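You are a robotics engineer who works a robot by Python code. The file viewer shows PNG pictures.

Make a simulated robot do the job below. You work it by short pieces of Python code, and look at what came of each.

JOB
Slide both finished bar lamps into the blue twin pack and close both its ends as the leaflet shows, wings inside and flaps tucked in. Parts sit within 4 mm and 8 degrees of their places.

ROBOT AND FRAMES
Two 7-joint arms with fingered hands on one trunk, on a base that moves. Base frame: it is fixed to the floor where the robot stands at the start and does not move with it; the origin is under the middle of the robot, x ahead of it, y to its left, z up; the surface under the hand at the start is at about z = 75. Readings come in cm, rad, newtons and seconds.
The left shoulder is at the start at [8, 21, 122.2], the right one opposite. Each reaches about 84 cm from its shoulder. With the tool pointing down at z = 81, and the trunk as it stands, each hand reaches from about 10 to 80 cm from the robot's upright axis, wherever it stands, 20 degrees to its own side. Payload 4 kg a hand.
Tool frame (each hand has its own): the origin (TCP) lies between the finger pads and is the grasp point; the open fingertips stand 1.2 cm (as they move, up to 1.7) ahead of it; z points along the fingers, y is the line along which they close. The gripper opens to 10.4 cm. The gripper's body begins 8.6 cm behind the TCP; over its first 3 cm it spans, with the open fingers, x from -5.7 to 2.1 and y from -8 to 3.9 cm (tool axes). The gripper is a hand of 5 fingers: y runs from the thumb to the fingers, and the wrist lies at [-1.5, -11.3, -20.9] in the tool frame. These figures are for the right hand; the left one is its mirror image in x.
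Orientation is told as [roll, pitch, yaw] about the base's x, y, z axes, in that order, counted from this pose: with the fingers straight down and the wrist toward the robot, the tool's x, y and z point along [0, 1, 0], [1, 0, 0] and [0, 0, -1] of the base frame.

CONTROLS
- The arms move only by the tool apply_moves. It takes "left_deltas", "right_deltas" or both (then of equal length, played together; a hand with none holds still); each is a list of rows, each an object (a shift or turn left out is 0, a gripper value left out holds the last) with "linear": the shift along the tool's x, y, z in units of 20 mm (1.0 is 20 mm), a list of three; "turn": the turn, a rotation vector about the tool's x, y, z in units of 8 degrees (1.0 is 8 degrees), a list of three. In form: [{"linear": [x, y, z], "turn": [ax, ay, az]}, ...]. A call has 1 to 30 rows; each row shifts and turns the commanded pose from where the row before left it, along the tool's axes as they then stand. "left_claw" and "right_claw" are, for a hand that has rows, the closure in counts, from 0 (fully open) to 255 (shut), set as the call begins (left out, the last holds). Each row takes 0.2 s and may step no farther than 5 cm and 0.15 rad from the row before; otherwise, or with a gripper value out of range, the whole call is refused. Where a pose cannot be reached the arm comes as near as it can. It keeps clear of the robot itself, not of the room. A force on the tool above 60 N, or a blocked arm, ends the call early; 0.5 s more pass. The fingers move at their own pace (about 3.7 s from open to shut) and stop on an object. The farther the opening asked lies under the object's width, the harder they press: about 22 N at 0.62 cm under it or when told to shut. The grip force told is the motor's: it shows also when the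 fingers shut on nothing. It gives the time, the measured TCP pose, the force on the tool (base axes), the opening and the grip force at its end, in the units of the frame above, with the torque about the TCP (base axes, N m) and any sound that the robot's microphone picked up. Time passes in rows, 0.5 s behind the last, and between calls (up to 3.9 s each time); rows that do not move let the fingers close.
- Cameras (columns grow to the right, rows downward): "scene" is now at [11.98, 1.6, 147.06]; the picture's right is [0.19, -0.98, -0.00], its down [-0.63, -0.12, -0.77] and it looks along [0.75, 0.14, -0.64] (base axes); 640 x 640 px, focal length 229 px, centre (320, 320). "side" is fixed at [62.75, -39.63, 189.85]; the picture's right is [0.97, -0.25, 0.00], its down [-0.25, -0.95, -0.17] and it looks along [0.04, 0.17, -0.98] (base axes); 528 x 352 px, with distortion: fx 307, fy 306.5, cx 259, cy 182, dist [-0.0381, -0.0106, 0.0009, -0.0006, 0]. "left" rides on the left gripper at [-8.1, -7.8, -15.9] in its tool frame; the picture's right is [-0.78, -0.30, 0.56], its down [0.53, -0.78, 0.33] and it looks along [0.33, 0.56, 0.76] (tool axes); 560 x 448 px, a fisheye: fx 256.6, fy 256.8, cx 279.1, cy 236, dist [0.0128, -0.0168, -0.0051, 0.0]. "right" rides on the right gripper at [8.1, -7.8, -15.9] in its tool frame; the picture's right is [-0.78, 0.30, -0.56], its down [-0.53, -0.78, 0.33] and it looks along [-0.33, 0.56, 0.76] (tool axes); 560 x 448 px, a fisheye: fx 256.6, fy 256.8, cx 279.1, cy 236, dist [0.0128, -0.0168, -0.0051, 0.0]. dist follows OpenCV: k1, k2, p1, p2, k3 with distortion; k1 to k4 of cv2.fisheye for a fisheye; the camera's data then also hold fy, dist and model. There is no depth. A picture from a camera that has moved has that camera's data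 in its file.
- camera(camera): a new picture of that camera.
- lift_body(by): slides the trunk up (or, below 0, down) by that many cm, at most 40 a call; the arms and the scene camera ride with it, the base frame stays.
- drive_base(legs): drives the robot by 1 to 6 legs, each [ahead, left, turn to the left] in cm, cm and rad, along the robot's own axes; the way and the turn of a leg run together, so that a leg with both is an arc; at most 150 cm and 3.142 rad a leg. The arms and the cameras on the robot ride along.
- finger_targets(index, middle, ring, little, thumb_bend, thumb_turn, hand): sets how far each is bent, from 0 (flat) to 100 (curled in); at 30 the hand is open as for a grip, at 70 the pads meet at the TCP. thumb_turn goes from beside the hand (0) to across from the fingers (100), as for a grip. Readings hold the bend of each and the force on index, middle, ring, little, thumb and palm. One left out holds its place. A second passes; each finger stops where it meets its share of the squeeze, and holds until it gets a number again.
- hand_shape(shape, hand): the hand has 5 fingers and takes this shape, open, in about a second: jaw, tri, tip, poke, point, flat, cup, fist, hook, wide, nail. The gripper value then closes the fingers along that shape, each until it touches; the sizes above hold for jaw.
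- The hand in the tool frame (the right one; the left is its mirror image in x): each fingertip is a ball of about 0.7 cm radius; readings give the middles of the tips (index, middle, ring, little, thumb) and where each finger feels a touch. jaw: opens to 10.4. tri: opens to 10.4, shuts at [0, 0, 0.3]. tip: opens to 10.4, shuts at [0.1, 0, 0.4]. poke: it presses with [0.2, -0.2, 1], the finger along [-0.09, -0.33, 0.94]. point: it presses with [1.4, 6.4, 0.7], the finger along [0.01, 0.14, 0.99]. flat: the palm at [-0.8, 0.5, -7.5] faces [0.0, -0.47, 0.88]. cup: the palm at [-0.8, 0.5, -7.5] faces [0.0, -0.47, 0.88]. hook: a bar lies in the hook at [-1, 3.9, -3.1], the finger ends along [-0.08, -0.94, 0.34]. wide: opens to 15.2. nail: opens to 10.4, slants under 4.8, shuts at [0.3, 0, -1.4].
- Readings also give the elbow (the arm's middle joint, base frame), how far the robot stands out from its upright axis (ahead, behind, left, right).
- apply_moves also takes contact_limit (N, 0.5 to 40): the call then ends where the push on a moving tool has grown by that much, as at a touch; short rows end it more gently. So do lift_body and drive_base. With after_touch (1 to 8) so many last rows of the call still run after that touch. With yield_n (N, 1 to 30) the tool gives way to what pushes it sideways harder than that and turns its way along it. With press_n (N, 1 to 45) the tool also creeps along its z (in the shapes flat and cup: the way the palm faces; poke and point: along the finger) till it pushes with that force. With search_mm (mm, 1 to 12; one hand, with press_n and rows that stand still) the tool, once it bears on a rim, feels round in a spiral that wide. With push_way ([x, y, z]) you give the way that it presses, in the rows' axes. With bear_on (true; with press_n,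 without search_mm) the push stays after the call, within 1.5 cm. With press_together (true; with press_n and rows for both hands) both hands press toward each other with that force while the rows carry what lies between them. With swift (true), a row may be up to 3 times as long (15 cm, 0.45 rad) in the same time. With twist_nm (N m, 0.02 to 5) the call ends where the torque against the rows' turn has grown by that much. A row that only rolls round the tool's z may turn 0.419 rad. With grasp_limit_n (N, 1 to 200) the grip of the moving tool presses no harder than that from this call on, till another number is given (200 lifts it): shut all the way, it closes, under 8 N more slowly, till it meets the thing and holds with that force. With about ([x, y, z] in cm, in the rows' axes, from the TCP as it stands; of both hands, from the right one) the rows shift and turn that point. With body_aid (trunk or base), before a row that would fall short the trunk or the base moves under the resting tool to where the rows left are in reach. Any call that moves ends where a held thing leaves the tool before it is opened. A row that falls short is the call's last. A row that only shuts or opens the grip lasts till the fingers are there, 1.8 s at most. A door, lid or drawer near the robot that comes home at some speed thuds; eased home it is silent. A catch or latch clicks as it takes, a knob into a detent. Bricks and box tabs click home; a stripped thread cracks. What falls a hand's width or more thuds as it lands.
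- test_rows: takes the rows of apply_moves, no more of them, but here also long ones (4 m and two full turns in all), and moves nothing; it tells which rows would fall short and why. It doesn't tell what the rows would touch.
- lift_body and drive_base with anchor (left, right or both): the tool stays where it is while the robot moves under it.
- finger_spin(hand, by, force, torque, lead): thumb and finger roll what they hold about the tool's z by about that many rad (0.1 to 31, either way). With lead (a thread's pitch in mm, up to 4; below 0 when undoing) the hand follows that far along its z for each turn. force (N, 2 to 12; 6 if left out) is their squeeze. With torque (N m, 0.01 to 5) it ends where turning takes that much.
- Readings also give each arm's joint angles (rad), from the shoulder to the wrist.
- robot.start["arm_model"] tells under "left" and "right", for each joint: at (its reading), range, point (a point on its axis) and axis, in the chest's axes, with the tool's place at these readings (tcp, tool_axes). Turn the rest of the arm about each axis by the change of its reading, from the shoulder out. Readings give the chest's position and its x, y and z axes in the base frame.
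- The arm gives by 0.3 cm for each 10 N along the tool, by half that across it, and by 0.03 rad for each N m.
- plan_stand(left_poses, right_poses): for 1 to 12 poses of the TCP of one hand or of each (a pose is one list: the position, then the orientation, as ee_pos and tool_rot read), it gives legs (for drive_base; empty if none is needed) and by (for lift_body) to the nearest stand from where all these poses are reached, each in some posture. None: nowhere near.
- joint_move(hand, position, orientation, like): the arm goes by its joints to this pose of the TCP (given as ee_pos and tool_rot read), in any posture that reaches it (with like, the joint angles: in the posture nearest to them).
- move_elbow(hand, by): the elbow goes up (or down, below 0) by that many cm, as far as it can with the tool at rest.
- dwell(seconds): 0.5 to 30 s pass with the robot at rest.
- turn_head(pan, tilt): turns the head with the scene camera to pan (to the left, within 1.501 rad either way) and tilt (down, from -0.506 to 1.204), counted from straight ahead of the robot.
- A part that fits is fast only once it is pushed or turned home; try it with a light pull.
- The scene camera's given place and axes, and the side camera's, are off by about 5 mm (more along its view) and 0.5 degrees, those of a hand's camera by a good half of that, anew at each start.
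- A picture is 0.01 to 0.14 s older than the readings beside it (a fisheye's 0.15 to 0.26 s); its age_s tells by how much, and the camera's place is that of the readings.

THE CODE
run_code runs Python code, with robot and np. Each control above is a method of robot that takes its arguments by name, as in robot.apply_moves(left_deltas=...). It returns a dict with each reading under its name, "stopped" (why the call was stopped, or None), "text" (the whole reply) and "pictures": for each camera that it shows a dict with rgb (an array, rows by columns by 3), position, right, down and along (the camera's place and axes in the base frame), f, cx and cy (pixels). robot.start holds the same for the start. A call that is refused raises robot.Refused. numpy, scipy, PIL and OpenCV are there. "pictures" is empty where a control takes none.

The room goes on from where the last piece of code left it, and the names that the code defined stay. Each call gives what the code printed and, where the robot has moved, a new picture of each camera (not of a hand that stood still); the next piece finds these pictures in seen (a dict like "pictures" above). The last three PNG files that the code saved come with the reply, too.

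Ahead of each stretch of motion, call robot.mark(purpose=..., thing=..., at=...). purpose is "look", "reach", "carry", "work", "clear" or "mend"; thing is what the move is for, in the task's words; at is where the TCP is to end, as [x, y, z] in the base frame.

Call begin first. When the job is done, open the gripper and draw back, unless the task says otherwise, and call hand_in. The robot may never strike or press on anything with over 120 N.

Request:
begin()

```text
The code runs in /workdir/runs/start0.
t: 0.0
left_ee_pos: [44.66, 16.15, 101.41]
left_tool_rot: [0.0, 0.002, 0.0]
left_ft_force: [0.1, 0.0, 0.9]
left_wrist_torque: [-0.02, 0.03, 0.01]
left_gripper_width: 10.34
left_finger_force: 0.0
left_shape: jaw
left_bend: [30.0, 30.0, 30.0, 30.0, 30.0, 97.0]
left_finger forces: [0.1, 0.0, 0.1, 0.1, 0.0, 0.0]
left_fingertips: [[-0.66, 5.75, 0.32], [1.13, 5.88, 0.4], [2.77, 5.97, -0.06], [4.35, 5.66, -1.85], [0.02, -5.87, 0.18]]
left_joint angles: [-0.084, 0.51, -0.054, 2.142, -0.063, -2.009, 0.094]
left_elbow: [20.9, 20.17, 95.25]
right_ee_pos: [53.28, -24.49, 98.35]
right_tool_rot: [0.001, 0.002, 0.001]
right_ft_force: [-0.2, -0.1, 1.0]
right_wrist_torque: [0.0, 0.01, -0.01]
right_gripper_width: 10.36
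right_finger_force: 0.1
right_shape: jaw
right_bend: [30.0, 30.0, 30.0, 30.0, 30.0, 97.0]
right_finger forces: [0.1, 0.0, 0.0, 0.0, 0.0, 0.0]
right_fingertips: [[0.61, 5.8, 0.25], [-1.18, 5.92, 0.47], [-2.84, 5.89, -0.12], [-4.29, 5.7, -1.88], [0.08, -5.9, 0.23]]
right_joint angles: [0.098, 0.586, 0.061, 1.801, 0.065, -1.747, -0.127]
right_elbow: [22.99, -22.36, 95.92]
trunk travel left (down, up): [-59.7, 24.3]
robot x, y, heading: [-0.1, 0.14, -0.001]
stands out: [60.9, 27.0, 27.9, 30.7]
chest position: [0.27, 0.05, 122.36]
chest axes: [[1.0, 0.0, -0.0025], [0.0, 1.0, 0.0002], [0.0025, -0.0002, 1.0]]
head pan, tilt: [0.188, 0.696]
at 0 s; pictures: scene, right, left, side
```

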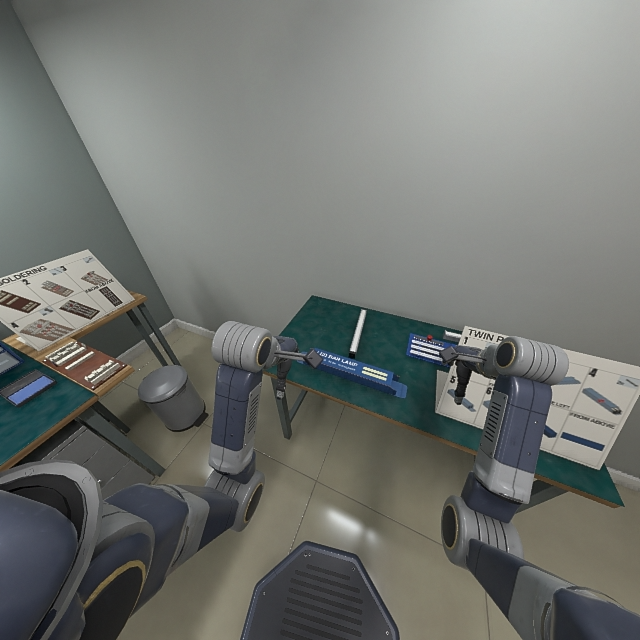

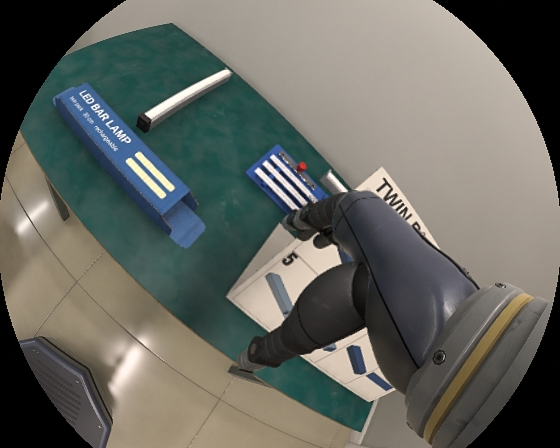

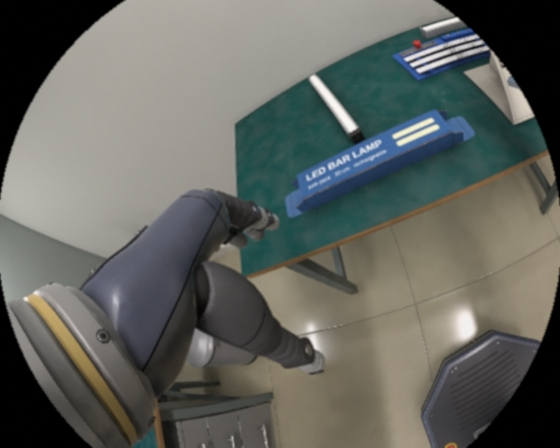

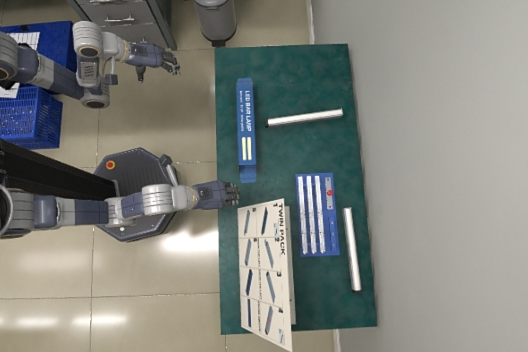

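```python
from PIL import Image
import cv2, os
P=robot.start['pictures']
print(robot.start.keys())
for k,v in P.items():
    print(k,{a:b for a,b in v.items() if a!='rgb'})
def crop(p,box,s,name):
    im=Image.fromarray(np.asarray(p['rgb']).astype(np.uint8)).crop(box)
    im=im.resize((int(im.width*s),int(im.height*s)),Image.BICUBIC); im.save(name); return im
crop(P['side'],(200,30,400,352),4,'a.png')
crop(P['scene'],(420,310,640,490),5,'b.png')
crop(P['right'],(30,40,350,300),3.5,'c.png')
print(robot.start['arm_model'])
```

```text
dict_keys(['stopped', 'text', 't', 'left_ee_pos', 'left_tool_rot', 'left_ft_force', 'left_wrist_torque', 'left_gripper_width', 'left_finger_force', 'left_shape', 'left_bend', 'left_finger forces', 'left_fingertips', 'left_joint angles', 'left_elbow', 'right_ee_pos', 'right_tool_rot', 'right_ft_force', 'right_wrist_torque', 'right_gripper_width', 'right_finger_force', 'right_shape', 'right_bend', 'right_finger forces', 'right_fingertips', 'right_joint angles', 'right_elbow', 'trunk travel left (down, up)', 'robot x, y, heading', 'stands out', 'chest position', 'chest axes', 'head pan, tilt', 'pictures', 'arm_model'])
scene {'position': array([ 11.98,   1.6 , 147.06]), 'right': array([ 1.866e-01, -9.824e-01, -6.000e-04]), 'down': array([-0.6327, -0.1197, -0.7651]), 'along': array([ 0.7516,  0.1432, -0.6439]), 'f': 228.7, 'cx': 320.0, 'cy': 320.0, 'age_s': 0.028}
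right {'position': array([ 45.41, -16.25, 114.21]), 'right': array([ 0.2973, -0.7767,  0.5553]), 'down': array([-0.777 , -0.5348, -0.332 ]), 'along': array([ 0.5549, -0.3327, -0.7626]), 'f': 256.6, 'cx': 279.1, 'cy': 236.0, 'fy': 256.8, 'dist': array([ 0.0128, -0.0168, -0.0051,  0.    ]), 'model': 'fisheye', 'age_s': 0.239}
left {'position': array([ 36.79,   7.98, 117.35]), 'right': array([-0.2956, -0.7764, -0.5566]), 'down': array([-0.7774,  0.5341, -0.3322]), 'along': array([ 0.5552,  0.3345, -0.7615]), 'f': 256.6, 'cx': 279.1, 'cy': 236.0, 'fy': 256.8, 'dist': array([ 0.0128, -0.0168, -0.0051,  0.    ]), 'model': 'fisheye', 'age_s': 0.179}
side {'position': array([ 62.75, -39.63, 189.85]), 'right': array([ 0.9684, -0.2492,  0.    ]), 'down': array([-0.2455, -0.9537, -0.1737]), 'along': array([ 0.0433,  0.1682, -0.9848]), 'f': 307.0, 'cx': 259.0, 'cy': 182.0, 'fy': 306.5, 'dist': array([-0.0381, -0.0106,  0.0009, -0.0006,  0.    ]), 'model': 'radial', 'age_s': 0.023}
{'left': {'at': [-0.0829, 0.51051, -0.05463, 2.14169, -0.06318, -2.0087, 0.09355], 'range': [[-1.8675, 1.8675], [-1.15192, 2.16421], [-2.56563, 2.56563], [0.03491, 2.56563], [-2.86234, 2.86234], [-2.00713, 2.00713], [-3.00197, 3.00197]], 'point': [[7.68, 21.02, 7.02], [7.7, 21.02, 0.02], [12.1, 20.66, -7.82], [20.65, 20.06, -27.09], [23.32, 19.45, -17.68], [32.74, 17.73, 0.34], [36.97, 17.73, -5.24]], 'axis': [[-0.0025, 0.0002, 1.0], [-0.0828, -0.9966, 0.0], [-0.4891, 0.0406, 0.8713], [-0.1301, -0.9911, -0.0268], [-0.4615, 0.0844, -0.8831], [-0.0743, -0.9956, -0.0563], [-0.6049, 0.0001, 0.7963]], 'slides': [False, False, False, False, False, False, False], 'tcp': [44.16, 16.23, -20.54], 'tool_axes': [[0.0, 1.0, -0.0002], [1.0, 0.0, 0.0038], [0.0038, -0.0002, -1.0]]}, 'right': {'at': [0.09809, 0.58713, 0.06091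, 1.80135, 0.06388, -1.74707, -0.12758], 'range': [[-1.8675, 1.8675], [-1.15192, 2.16421], [-2.56563, 2.56563], [0.03491, 2.56563], [-2.86234, 2.86234], [-2.00713, 2.00713], [-3.00197, 3.00197]], 'point': [[7.68, -20.98, 7.03], [7.7, -20.98, 0.03], [12.68, -21.47, -7.45], [22.66, -22.33, -26.01], [27.66, -23.36, -17.64], [41.36, -25.93, -2.74], [45.59, -25.93, -8.32]], 'axis': [[0.0025, -0.0002, -1.0], [-0.098, -0.9952, -0.0001], [0.5533, -0.0544, -0.8312], [-0.1482, -0.9884, -0.0339], [0.6716, -0.1258, 0.7302], [-0.1016, -0.9918, -0.0773], [0.6049, 0.0001, -0.7963]], 'slides': [False, False, False, False, False, False, False], 'tcp': [52.78, -24.42, -23.62], 'tool_axes': [[0.0003, 1.0, 0.0004], [1.0, -0.0003, 0.0038], [0.0038, 0.0004, -1.0]]}}
at 0 s; pictures: a.png, b.png, c.png
```

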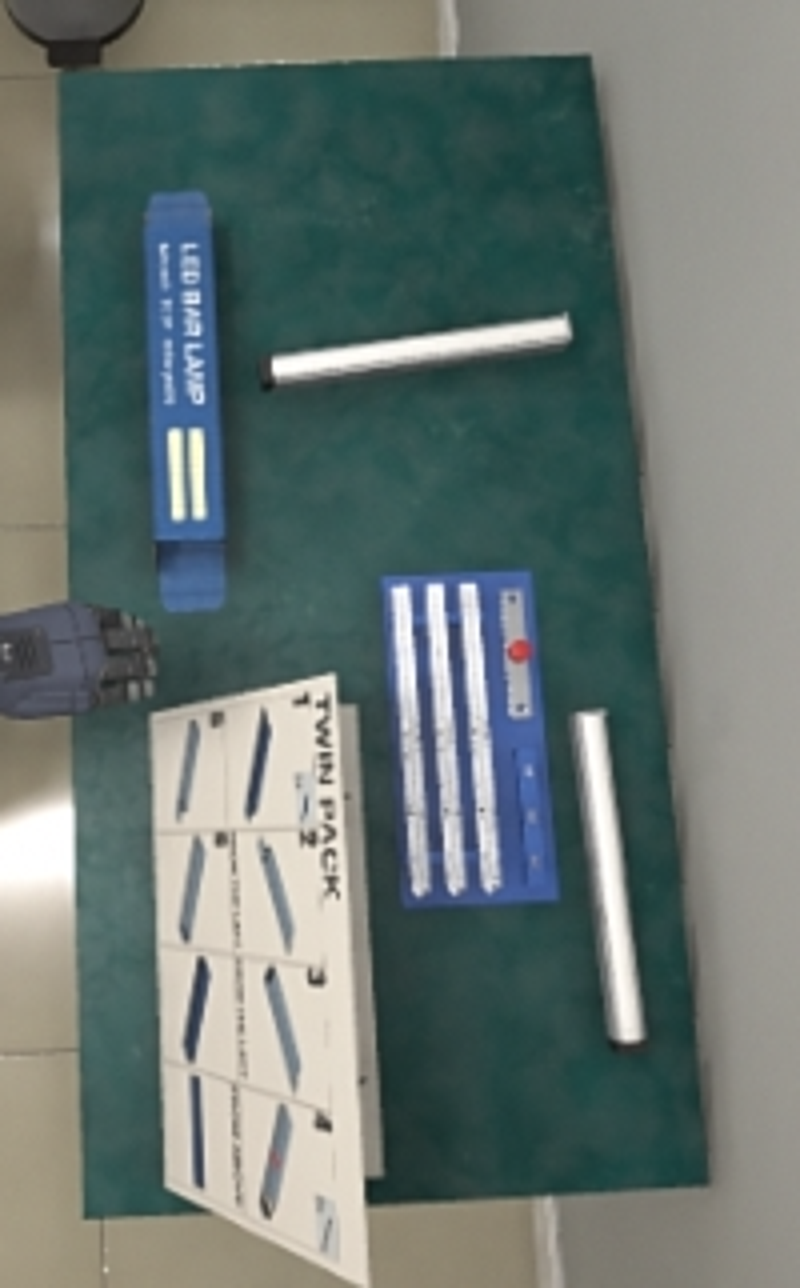

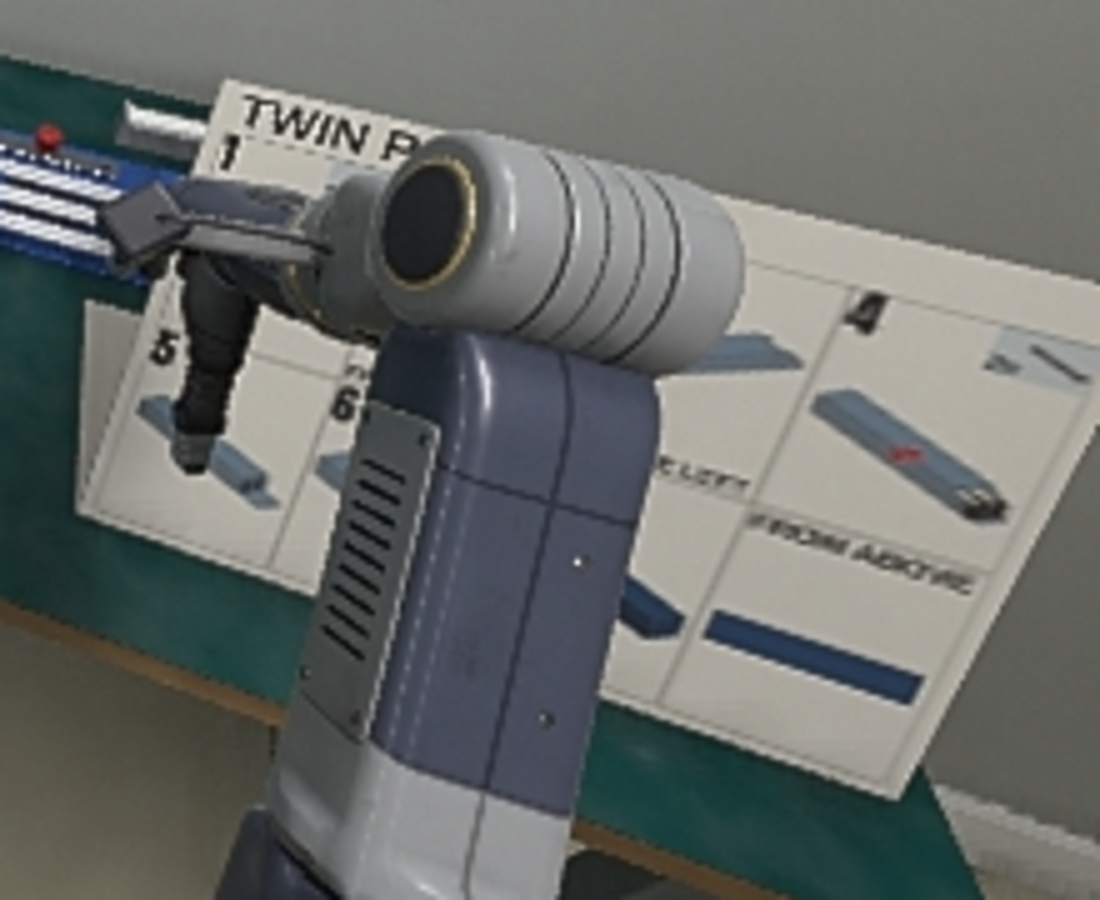

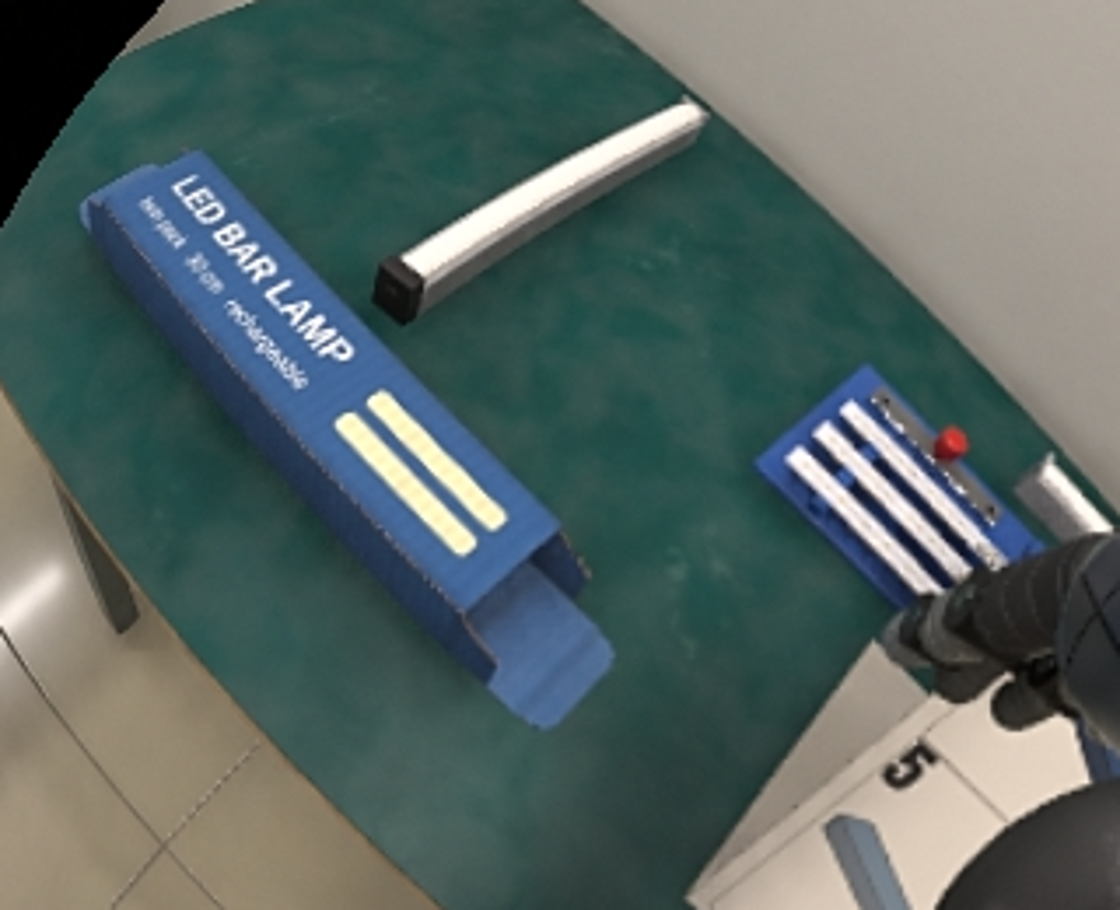

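```python
from scipy.spatial.transform import Rotation as Rot
from PIL import ImageDraw
def camR(p): 
    R=np.stack([p['right'],p['down'],p['along']],1).astype(float)
    u,s,vt=np.linalg.svd(R); return u@vt
def proj(p,X):
    X=np.asarray(X,float); sh=X.shape[:-1]
    c=(X.reshape(-1,3)-p['position'])@camR(p)
    m=p.get('model'); fx=p['f']; fy=p.get('fy',fx)
    if m=='fisheye':
        r=np.hypot(c[:,0],c[:,1]); th=np.arctan2(r,c[:,2]); k=p['dist']
        td=th*(1+k[0]*th**2+k[1]*th**4+k[2]*th**6+k[3]*th**8)
        td=np.where(th>1.45,10,td)
        x=c[:,0]/np.maximum(r,1e-9)*td; y=c[:,1]/np.maximum(r,1e-9)*td
    else:
        z=np.where(c[:,2]>1e-3,c[:,2],1e-3)
        x=c[:,0]/z; y=c[:,1]/z
        if m=='radial':
            k1,k2,p1,p2,k3=p['dist']; r2=x*x+y*y
            d=1+k1*r2+k2*r2**2+k3*r2**3
            d=np.where(r2>2.0,10,d)
            x,y=x*d+2*p1*x*y+p2*(r2+2*x*x), y*d+p1*(r2+2*y*y)+2*p2*x*y
    return np.stack([x*fx+p['cx'],y*fy+p['cy']],1).reshape(sh+(2,))
def ray(p,uv):
    m=p.get('model'); fx=p['f']; fy=p.get('fy',fx)
    x=(uv[0]-p['cx'])/fx; y=(uv[1]-p['cy'])/fy
    if m=='fisheye':
        td=np.hypot(x,y); th=td; k=p['dist']
        for _ in range(30): th=td/(1+k[0]*th**2+k[1]*th**4+k[2]*th**6+k[3]*th**8)
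        c=np.array([x/td*np.sin(th),y/td*np.sin(th),np.cos(th)])
    elif m=='radial':
        K=np.array([[fx,0,p['cx']],[0,fy,p['cy']],[0,0,1.]])
        q=cv2.undistortPoints(np.array([[uv]],float),K,np.array(p['dist'],float))[0,0]
        c=np.array([q[0],q[1],1.])
    else: c=np.array([x,y,1.])
    d=camR(p)@c; return d/np.linalg.norm(d)
def onz(p,uv,z):
    d=ray(p,uv); o=p['position']; return o+d*(z-o[2])/d[2]
def tri(*obs):
    A=np.zeros((3,3)); b=np.zeros(3)
    for p,uv in obs:
        d=ray(p,uv); M=np.eye(3)-np.outer(d,d); A+=M; b+=M@p['position']
    X=np.linalg.solve(A,b)
    return X,[round(float(np.linalg.norm(proj(p,X)-np.array(uv))),2) for p,uv in obs]
def plane_view(p,o,eu,ev,w,h,s,interp=cv2.INTER_CUBIC):
    u,v=np.meshgrid(np.arange(int(w*s))/s,np.arange(int(h*s))/s)
    X=np.asarray(o,float)+u[...,None]*np.asarray(eu)+v[...,None]*np.asarray(ev)
    q=proj(p,X).astype(np.float32)
    return cv2.remap(np.asarray(p['rgb']).astype(np.uint8),q[...,0],q[...,1],interp)
np.set_printoptions(precision=2,suppress=True,linewidth=150)
def c2p(xy,box,s): return ((xy[0]+.5)/s-.5+box[0],(xy[1]+.5)/s-.5+box[1])
sd=lambda x,y:(P['side'],c2p((x,y),(200,30),4))
sc=lambda x,y:(P['scene'],c2p((x,y),(420,310),5))
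rr=lambda x,y:(P['right'],c2p((x,y),(30,40),3.5))
print('leaf TL',tri(sd(335,673),sc(224,78)))
print('leaf BL',tri(sd(150,713),sc(78,511),rr(687,899)))
print('leaf BR',tri(sd(166,1186),sc(898,799)))
print('box top near right',tri(sd(156,542),rr(462,612)))
print('box top far right',tri(sd(226,538),rr(560,524)))
print('box top far left',tri(sd(212,207),rr(198,151)))
print('lamp1 far',tri(sd(571,328),rr(697,106)))
print('lamp1 near',tri(sd(262,372),rr(397,275)))
print('knob',tri(sd(519,651),rr(951,442),sc(48,136)))
for n,xy in dict(tNL=(60,72),tFL=(592,56),tNR=(85,1219),tFR=(709,1184)).items(): print(n,onz(*sd(*xy),75))
for n,xy in dict(l2a=(588,711),l2b=(629,1050)).items(): print(n,onz(*sd(*xy),77.5))
crop(P['left'],(260,40,500,240),5,'c.png')
crop(P['scene'],(290,290,470,410),6,'b.png')
```

```text
leaf TL (array([ 71.98, -31.32, 101.01]), [2.27, 2.44])
leaf BL (array([ 57.19, -28.09,  75.47]), [1.56, 2.71, 2.25])
leaf BR (array([ 48.15, -69.17,  74.95]), [2.45, 4.97])
box top near right (array([ 61.89, -12.83,  79.56]), [0.1, 0.25])
box top far right (array([ 68.23, -14.1 ,  79.58]), [0.15, 0.35])
box top far left (array([75.58, 18.5 , 78.12]), [1.75, 2.77])
lamp1 far (array([105.66,  -1.92,  78.67]), [0.02, 0.03])
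lamp1 near (array([75.65,  1.12, 78.65]), [0.06, 0.11])
knob (array([ 91.53, -31.1 ,  77.87]), [1.29, 2.1, 2.25])
tNL [64.12 39.67 75.  ]
tFL [118.47  27.85  75.  ]
tNR [ 41.19 -69.54  75.  ]
tFR [ 95.51 -80.81  75.  ]
l2a [ 96.53 -37.65  77.5 ]
l2b [ 91.28 -67.26  77.5 ]
at 0 s; pictures: c.png, b.png
```

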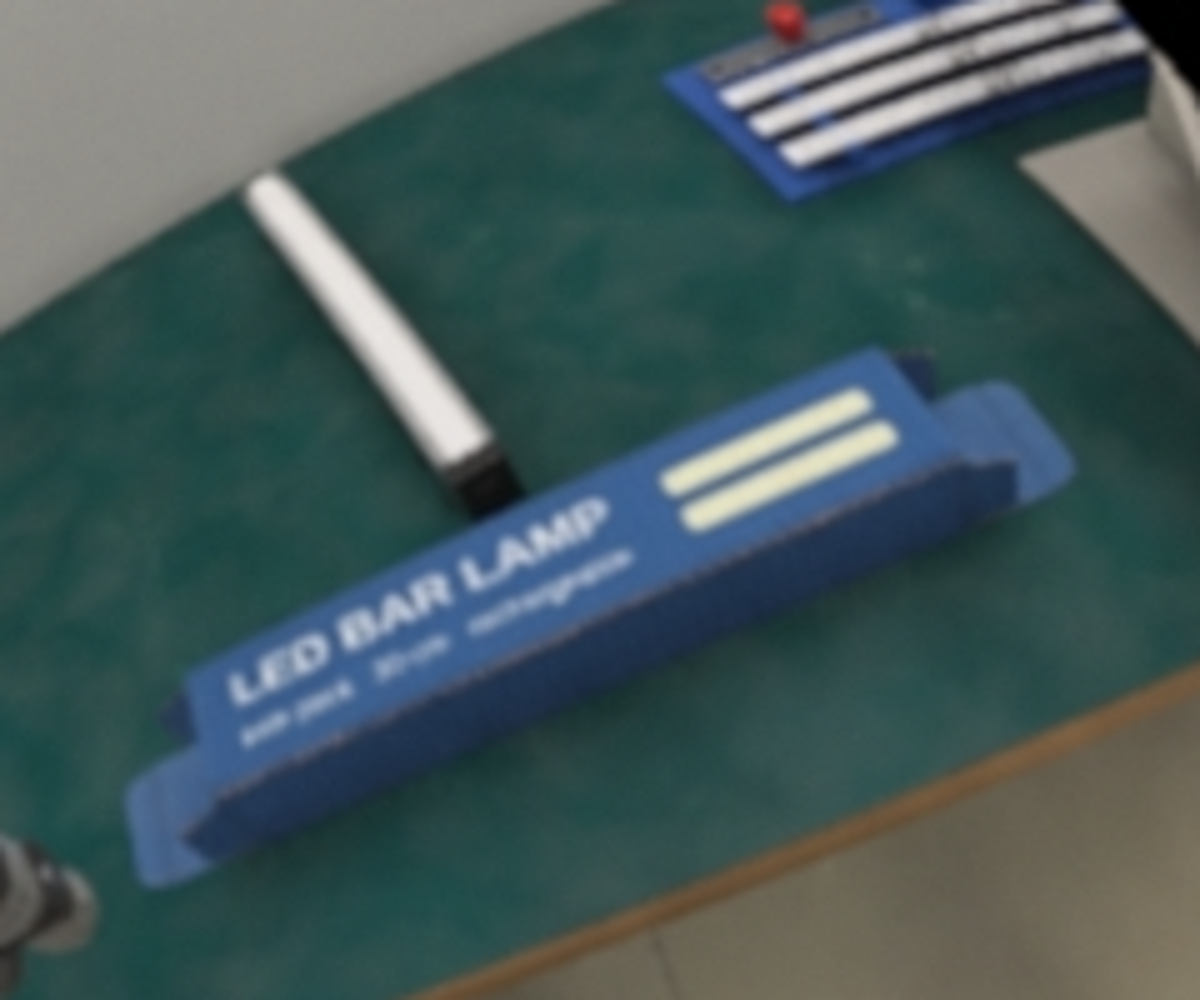

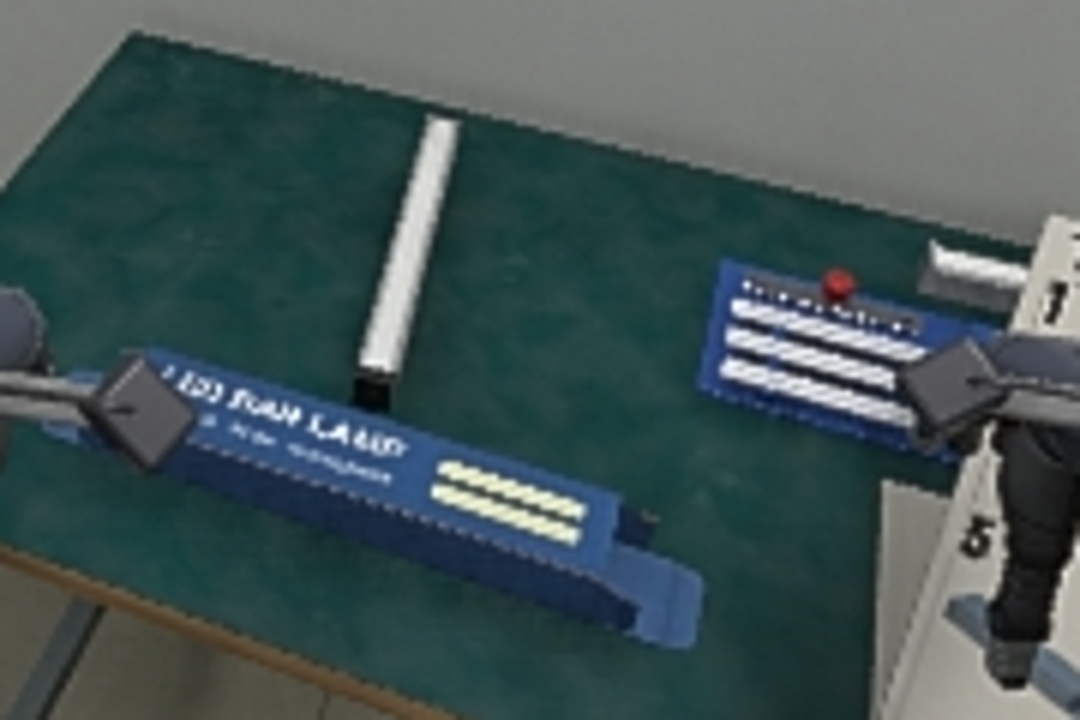

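```python
def shot(cam,n=6):
    ps=[robot.camera(camera=cam)['pictures'][cam] for _ in range(n)]
    p=dict(ps[-1]); p['rgb']=np.mean([np.asarray(q['rgb'],float) for q in ps],0); return p
S0={c:shot(c,4) for c in ['side','scene','left','right']}
TL=np.array([71.98,-31.32,101.01]); BL=np.array([57.19,-28.09,75.3]); BR=np.array([48.15,-69.17,75.3])
eu=(BR-BL)/np.linalg.norm(BR-BL); ev=(BL-TL)/np.linalg.norm(BL-TL)
ims=[plane_view(S0[c],TL-2*eu-2*ev,eu,ev,46,34,28) for c in ['side','scene','right']]
for n,i in zip('abc',ims): Image.fromarray(i).save(n+'.png')
print(robot.camera(camera='side')['text'])
```

```text
taken
at 0 s; pictures: a.png, b.png, c.png
```

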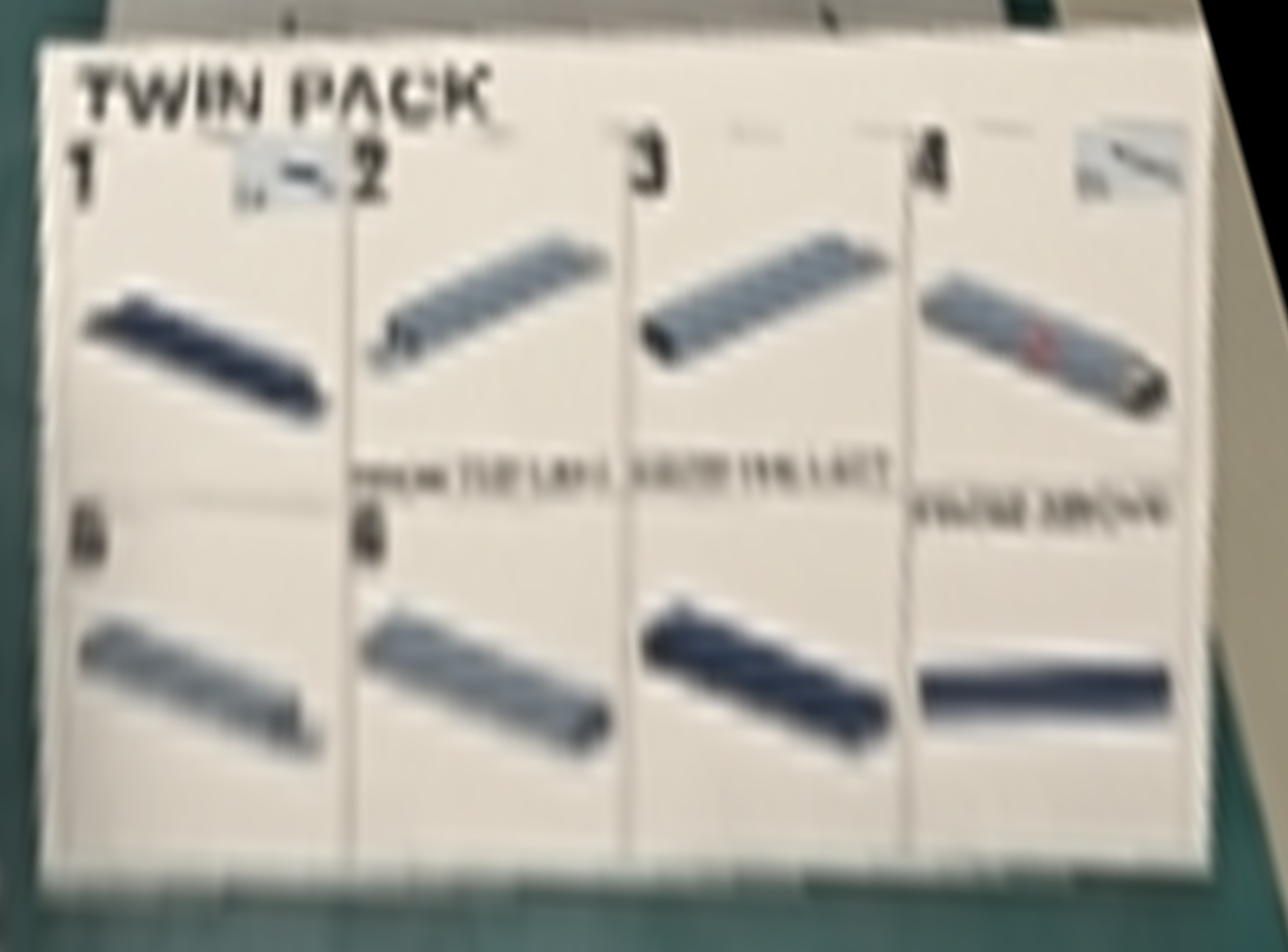

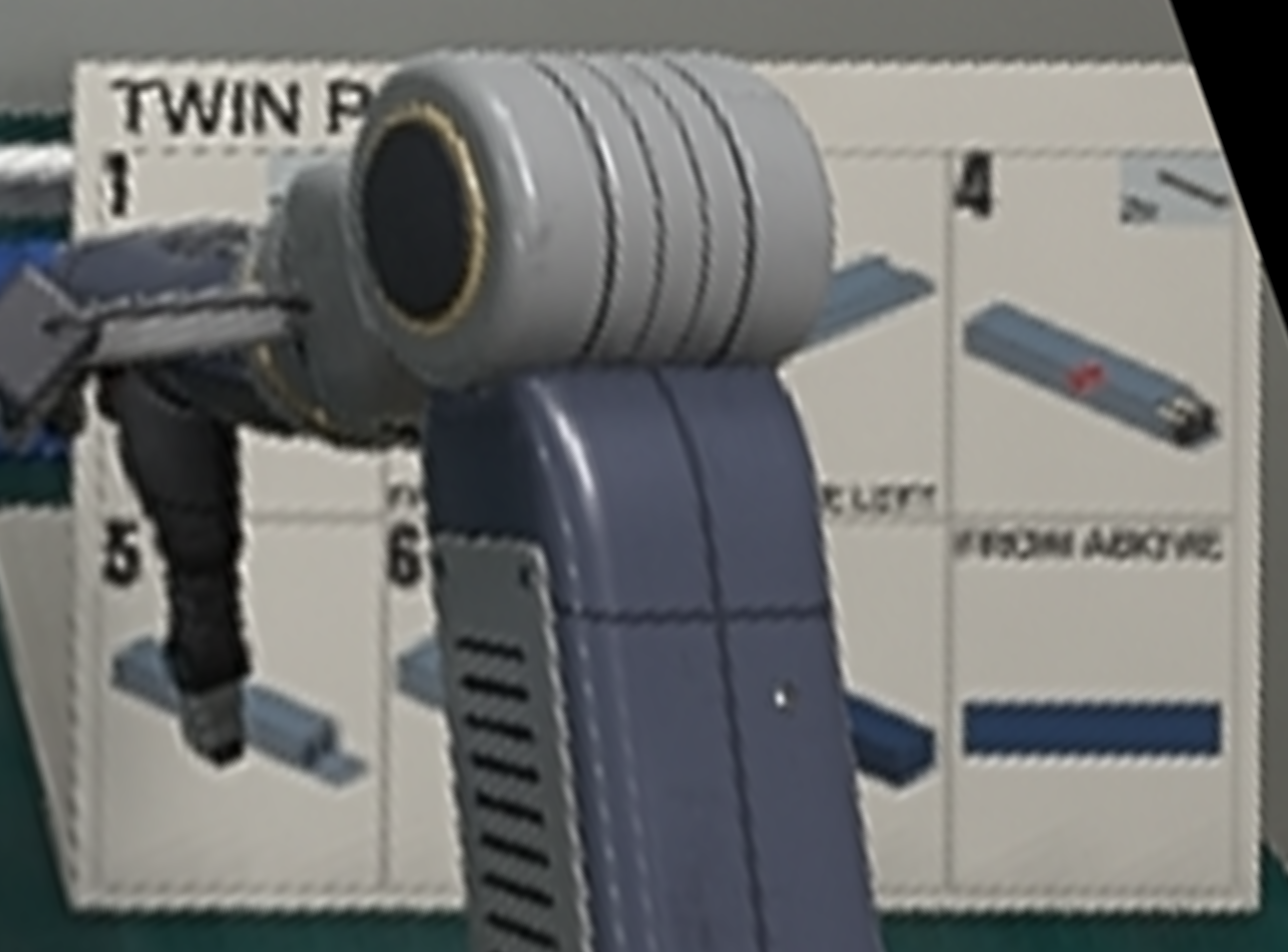

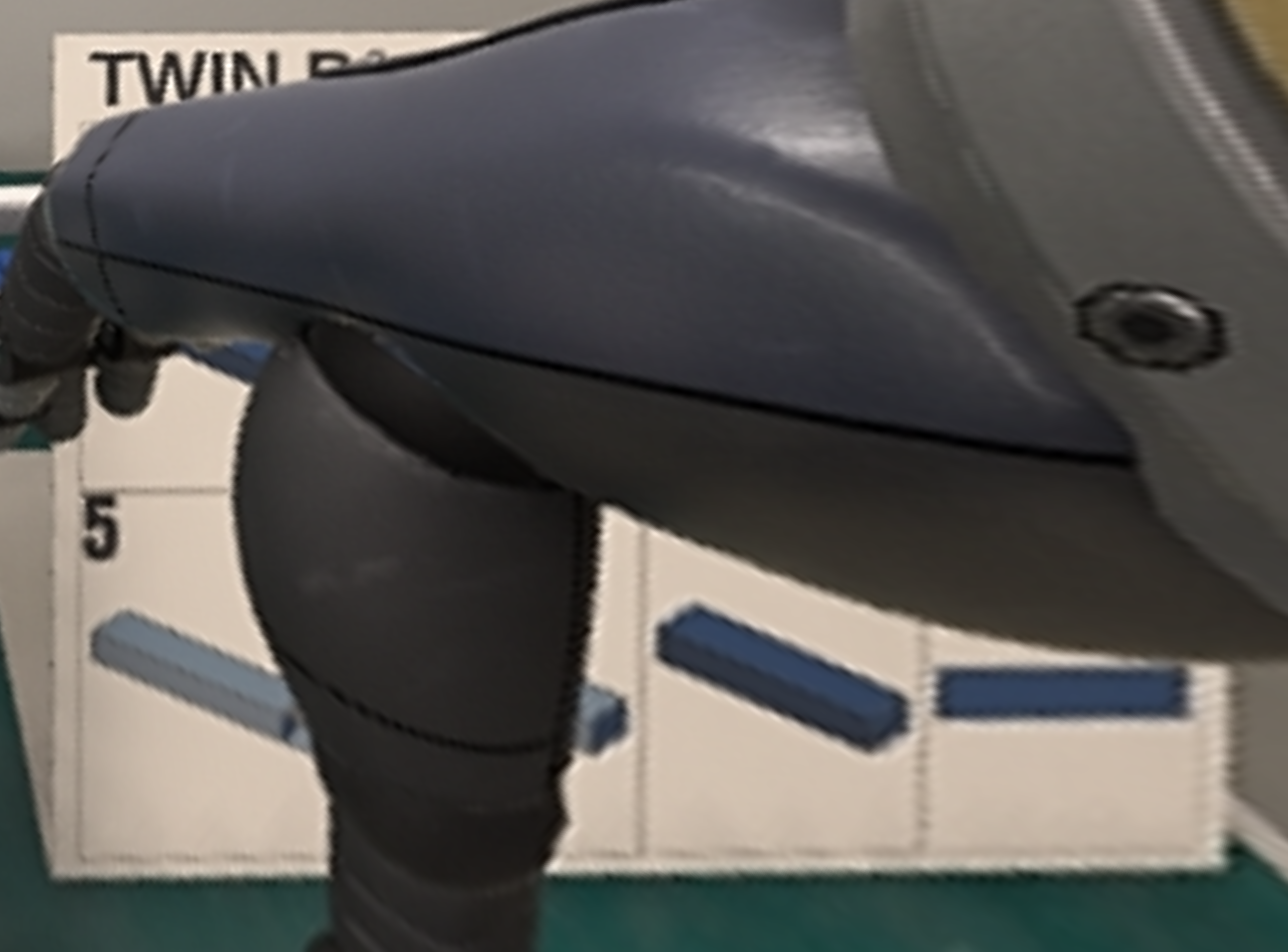

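```python
TY=np.radians(-11.86)
def Rz(a): return Rot.from_euler('z',a).as_matrix()
RT=Rz(TY)   # table frame T: same origin as base, X ahead across table, Y left along table
T2B=lambda p: np.asarray(p,float)@RT.T
B2T=lambda p: np.asarray(p,float)@RT
def topview(p,x0,x1,y0,y1,z,s,grid=5,name=None):
    # picture: up = +X, right = -Y (table frame)
    im=plane_view(p,T2B([x1,y1,z]),T2B([0,-1,0]),T2B([-1,0,0]),y1-y0,x1-x0,s)
    im=Image.fromarray(im); d=ImageDraw.Draw(im,'RGBA')
    if grid:
        for x in np.arange(np.ceil(x0/grid)*grid,x1,grid):
            d.line([(0,(x1-x)*s),(im.width,(x1-x)*s)],fill=(255,255,0,70)); d.text((2,(x1-x)*s),f'{x:g}',fill=(255,255,0,255))
        for y in np.arange(np.ceil(y0/grid)*grid,y1,grid):
            d.line([((y1-y)*s,0),((y1-y)*s,im.height)],fill=(255,255,0,70)); d.text(((y1-y)*s+2,2),f'{y:g}',fill=(255,255,0,255))
    if name: im.save(name)
    return im
topview(S0['side'],48,118,-66,58,77.5,11,5,'a.png')
topview(S0['right'],58,78,-12,44,79.56,24,2,'b.png')
topview(S0['left'],58,78,-12,44,79.56,24,2,'c.png')
for n,x in dict(TL=TL,BL=BL,BR=BR,NL=[64.12,39.67,75],FL=[118.47,27.85,75],NR=[41.19,-69.54,75]).items(): print(n,B2T(x))
```

```text
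TL [ 76.88 -15.86 101.01]
BL [ 61.74 -15.74  75.3 ]
BR [ 61.34 -57.8   75.3 ]
NL [54.6 52.  75. ]
FL [110.22  51.6   75.  ]
NR [ 54.6  -59.59  75.  ]
at 0 s; pictures: a.png, b.png, c.png
```

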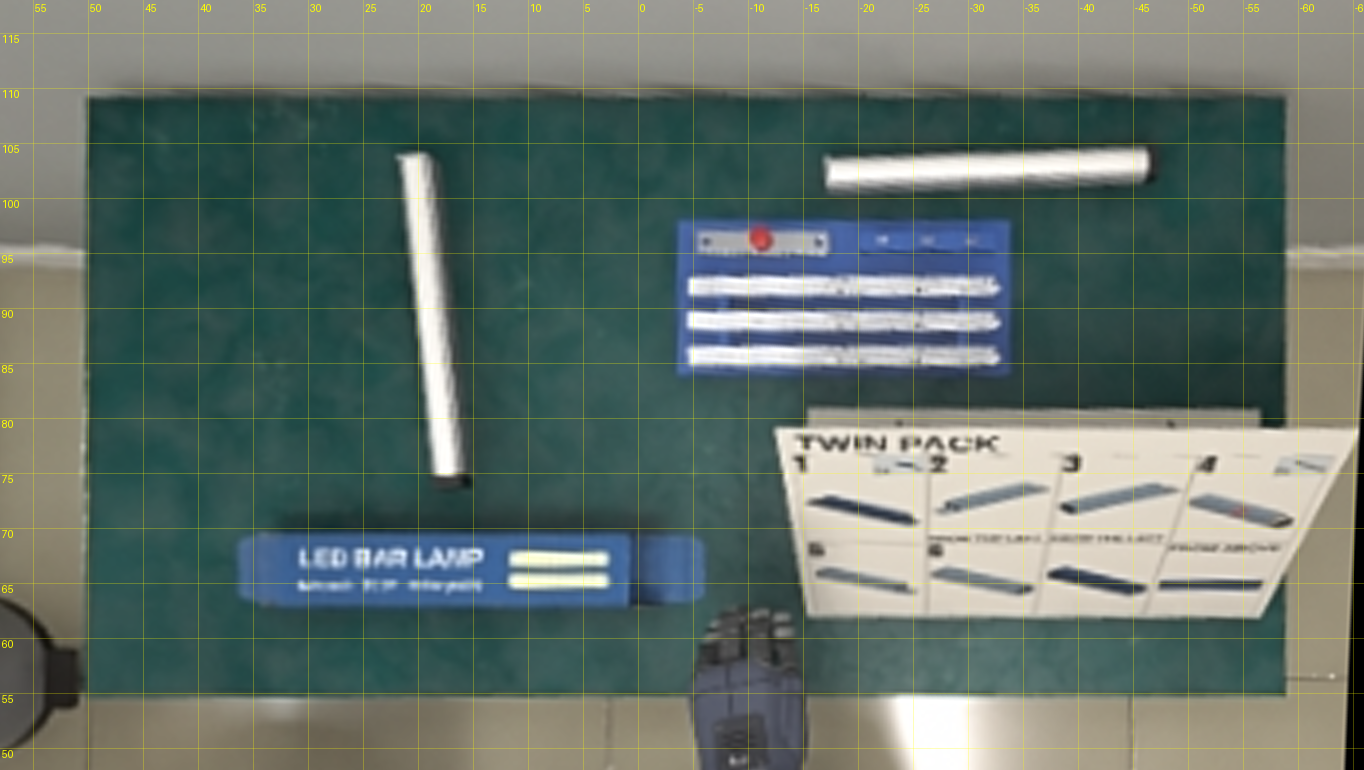

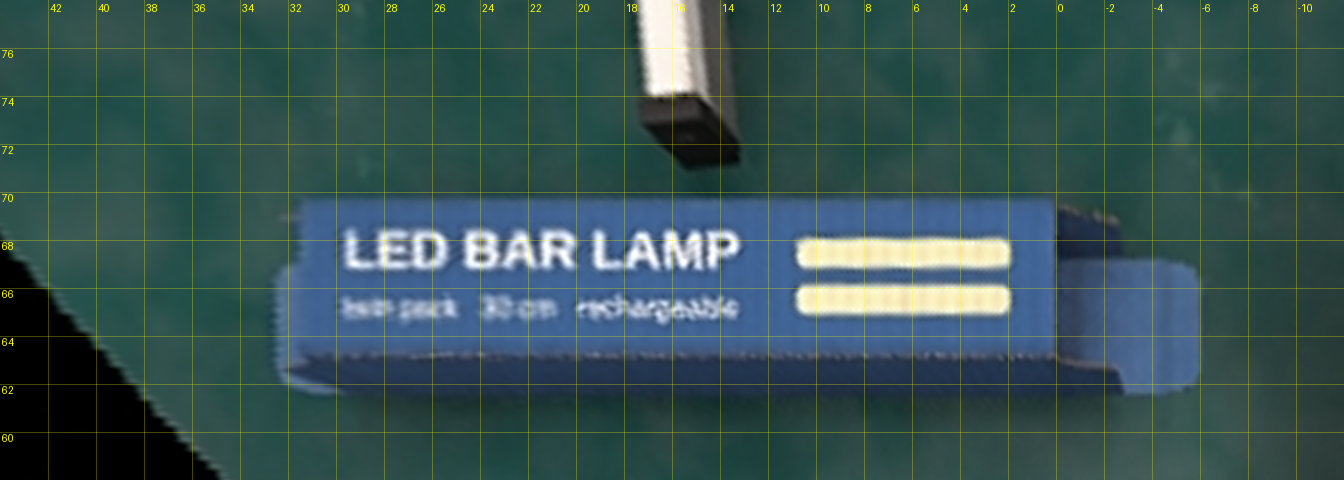

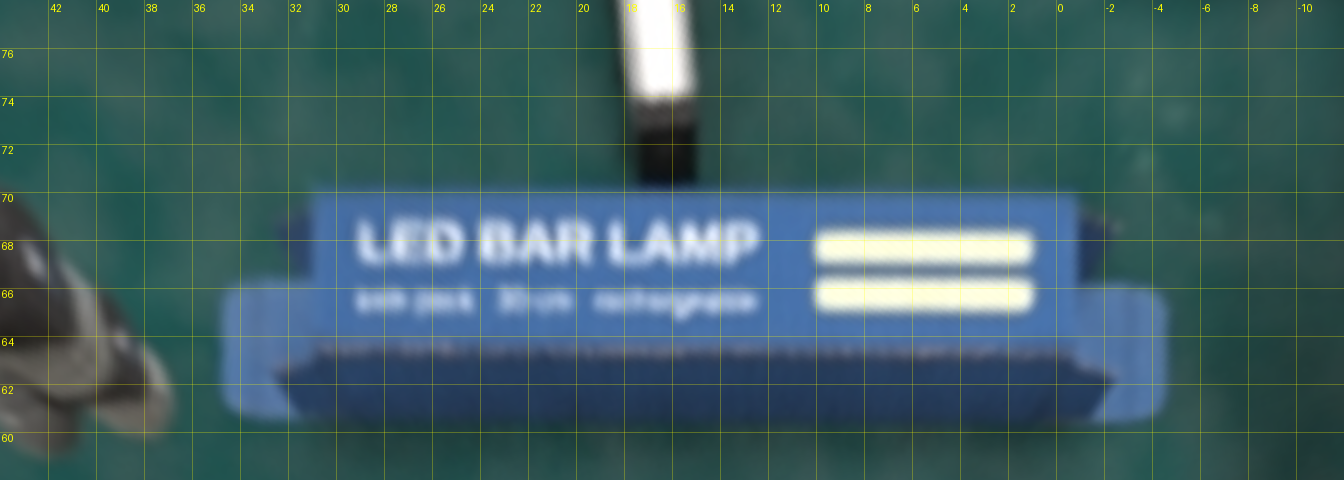

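```python
a=topview(S0['side'],-40,130,-80,80,0,4,10); b=topview(S0['scene'],-40,130,-80,80,0,4,10)
def hcat(ims,name):
    W=sum(i.width for i in ims); H=max(i.height for i in ims); o=Image.new('RGB',(W,H)); x=0
    for i in ims: o.paste(i,(x,0)); x+=i.width
    o.save(name); return o
def vcat(ims,name):
    W=max(i.width for i in ims); H=sum(i.height for i in ims); o=Image.new('RGB',(W,H)); y=0
    for i in ims: o.paste(i,(0,y)); y+=i.height
    o.save(name); return o
hcat([a,b],'a.png')
hcat([topview(S0['left'],-40,130,-80,80,0,4,10),topview(S0['right'],-40,130,-80,80,0,4,10)],'b.png')
crop(S0['side'],(0,0,260,260),4.5,'c.png')
```

```text
at 0 s; pictures: a.png, b.png, c.png
```

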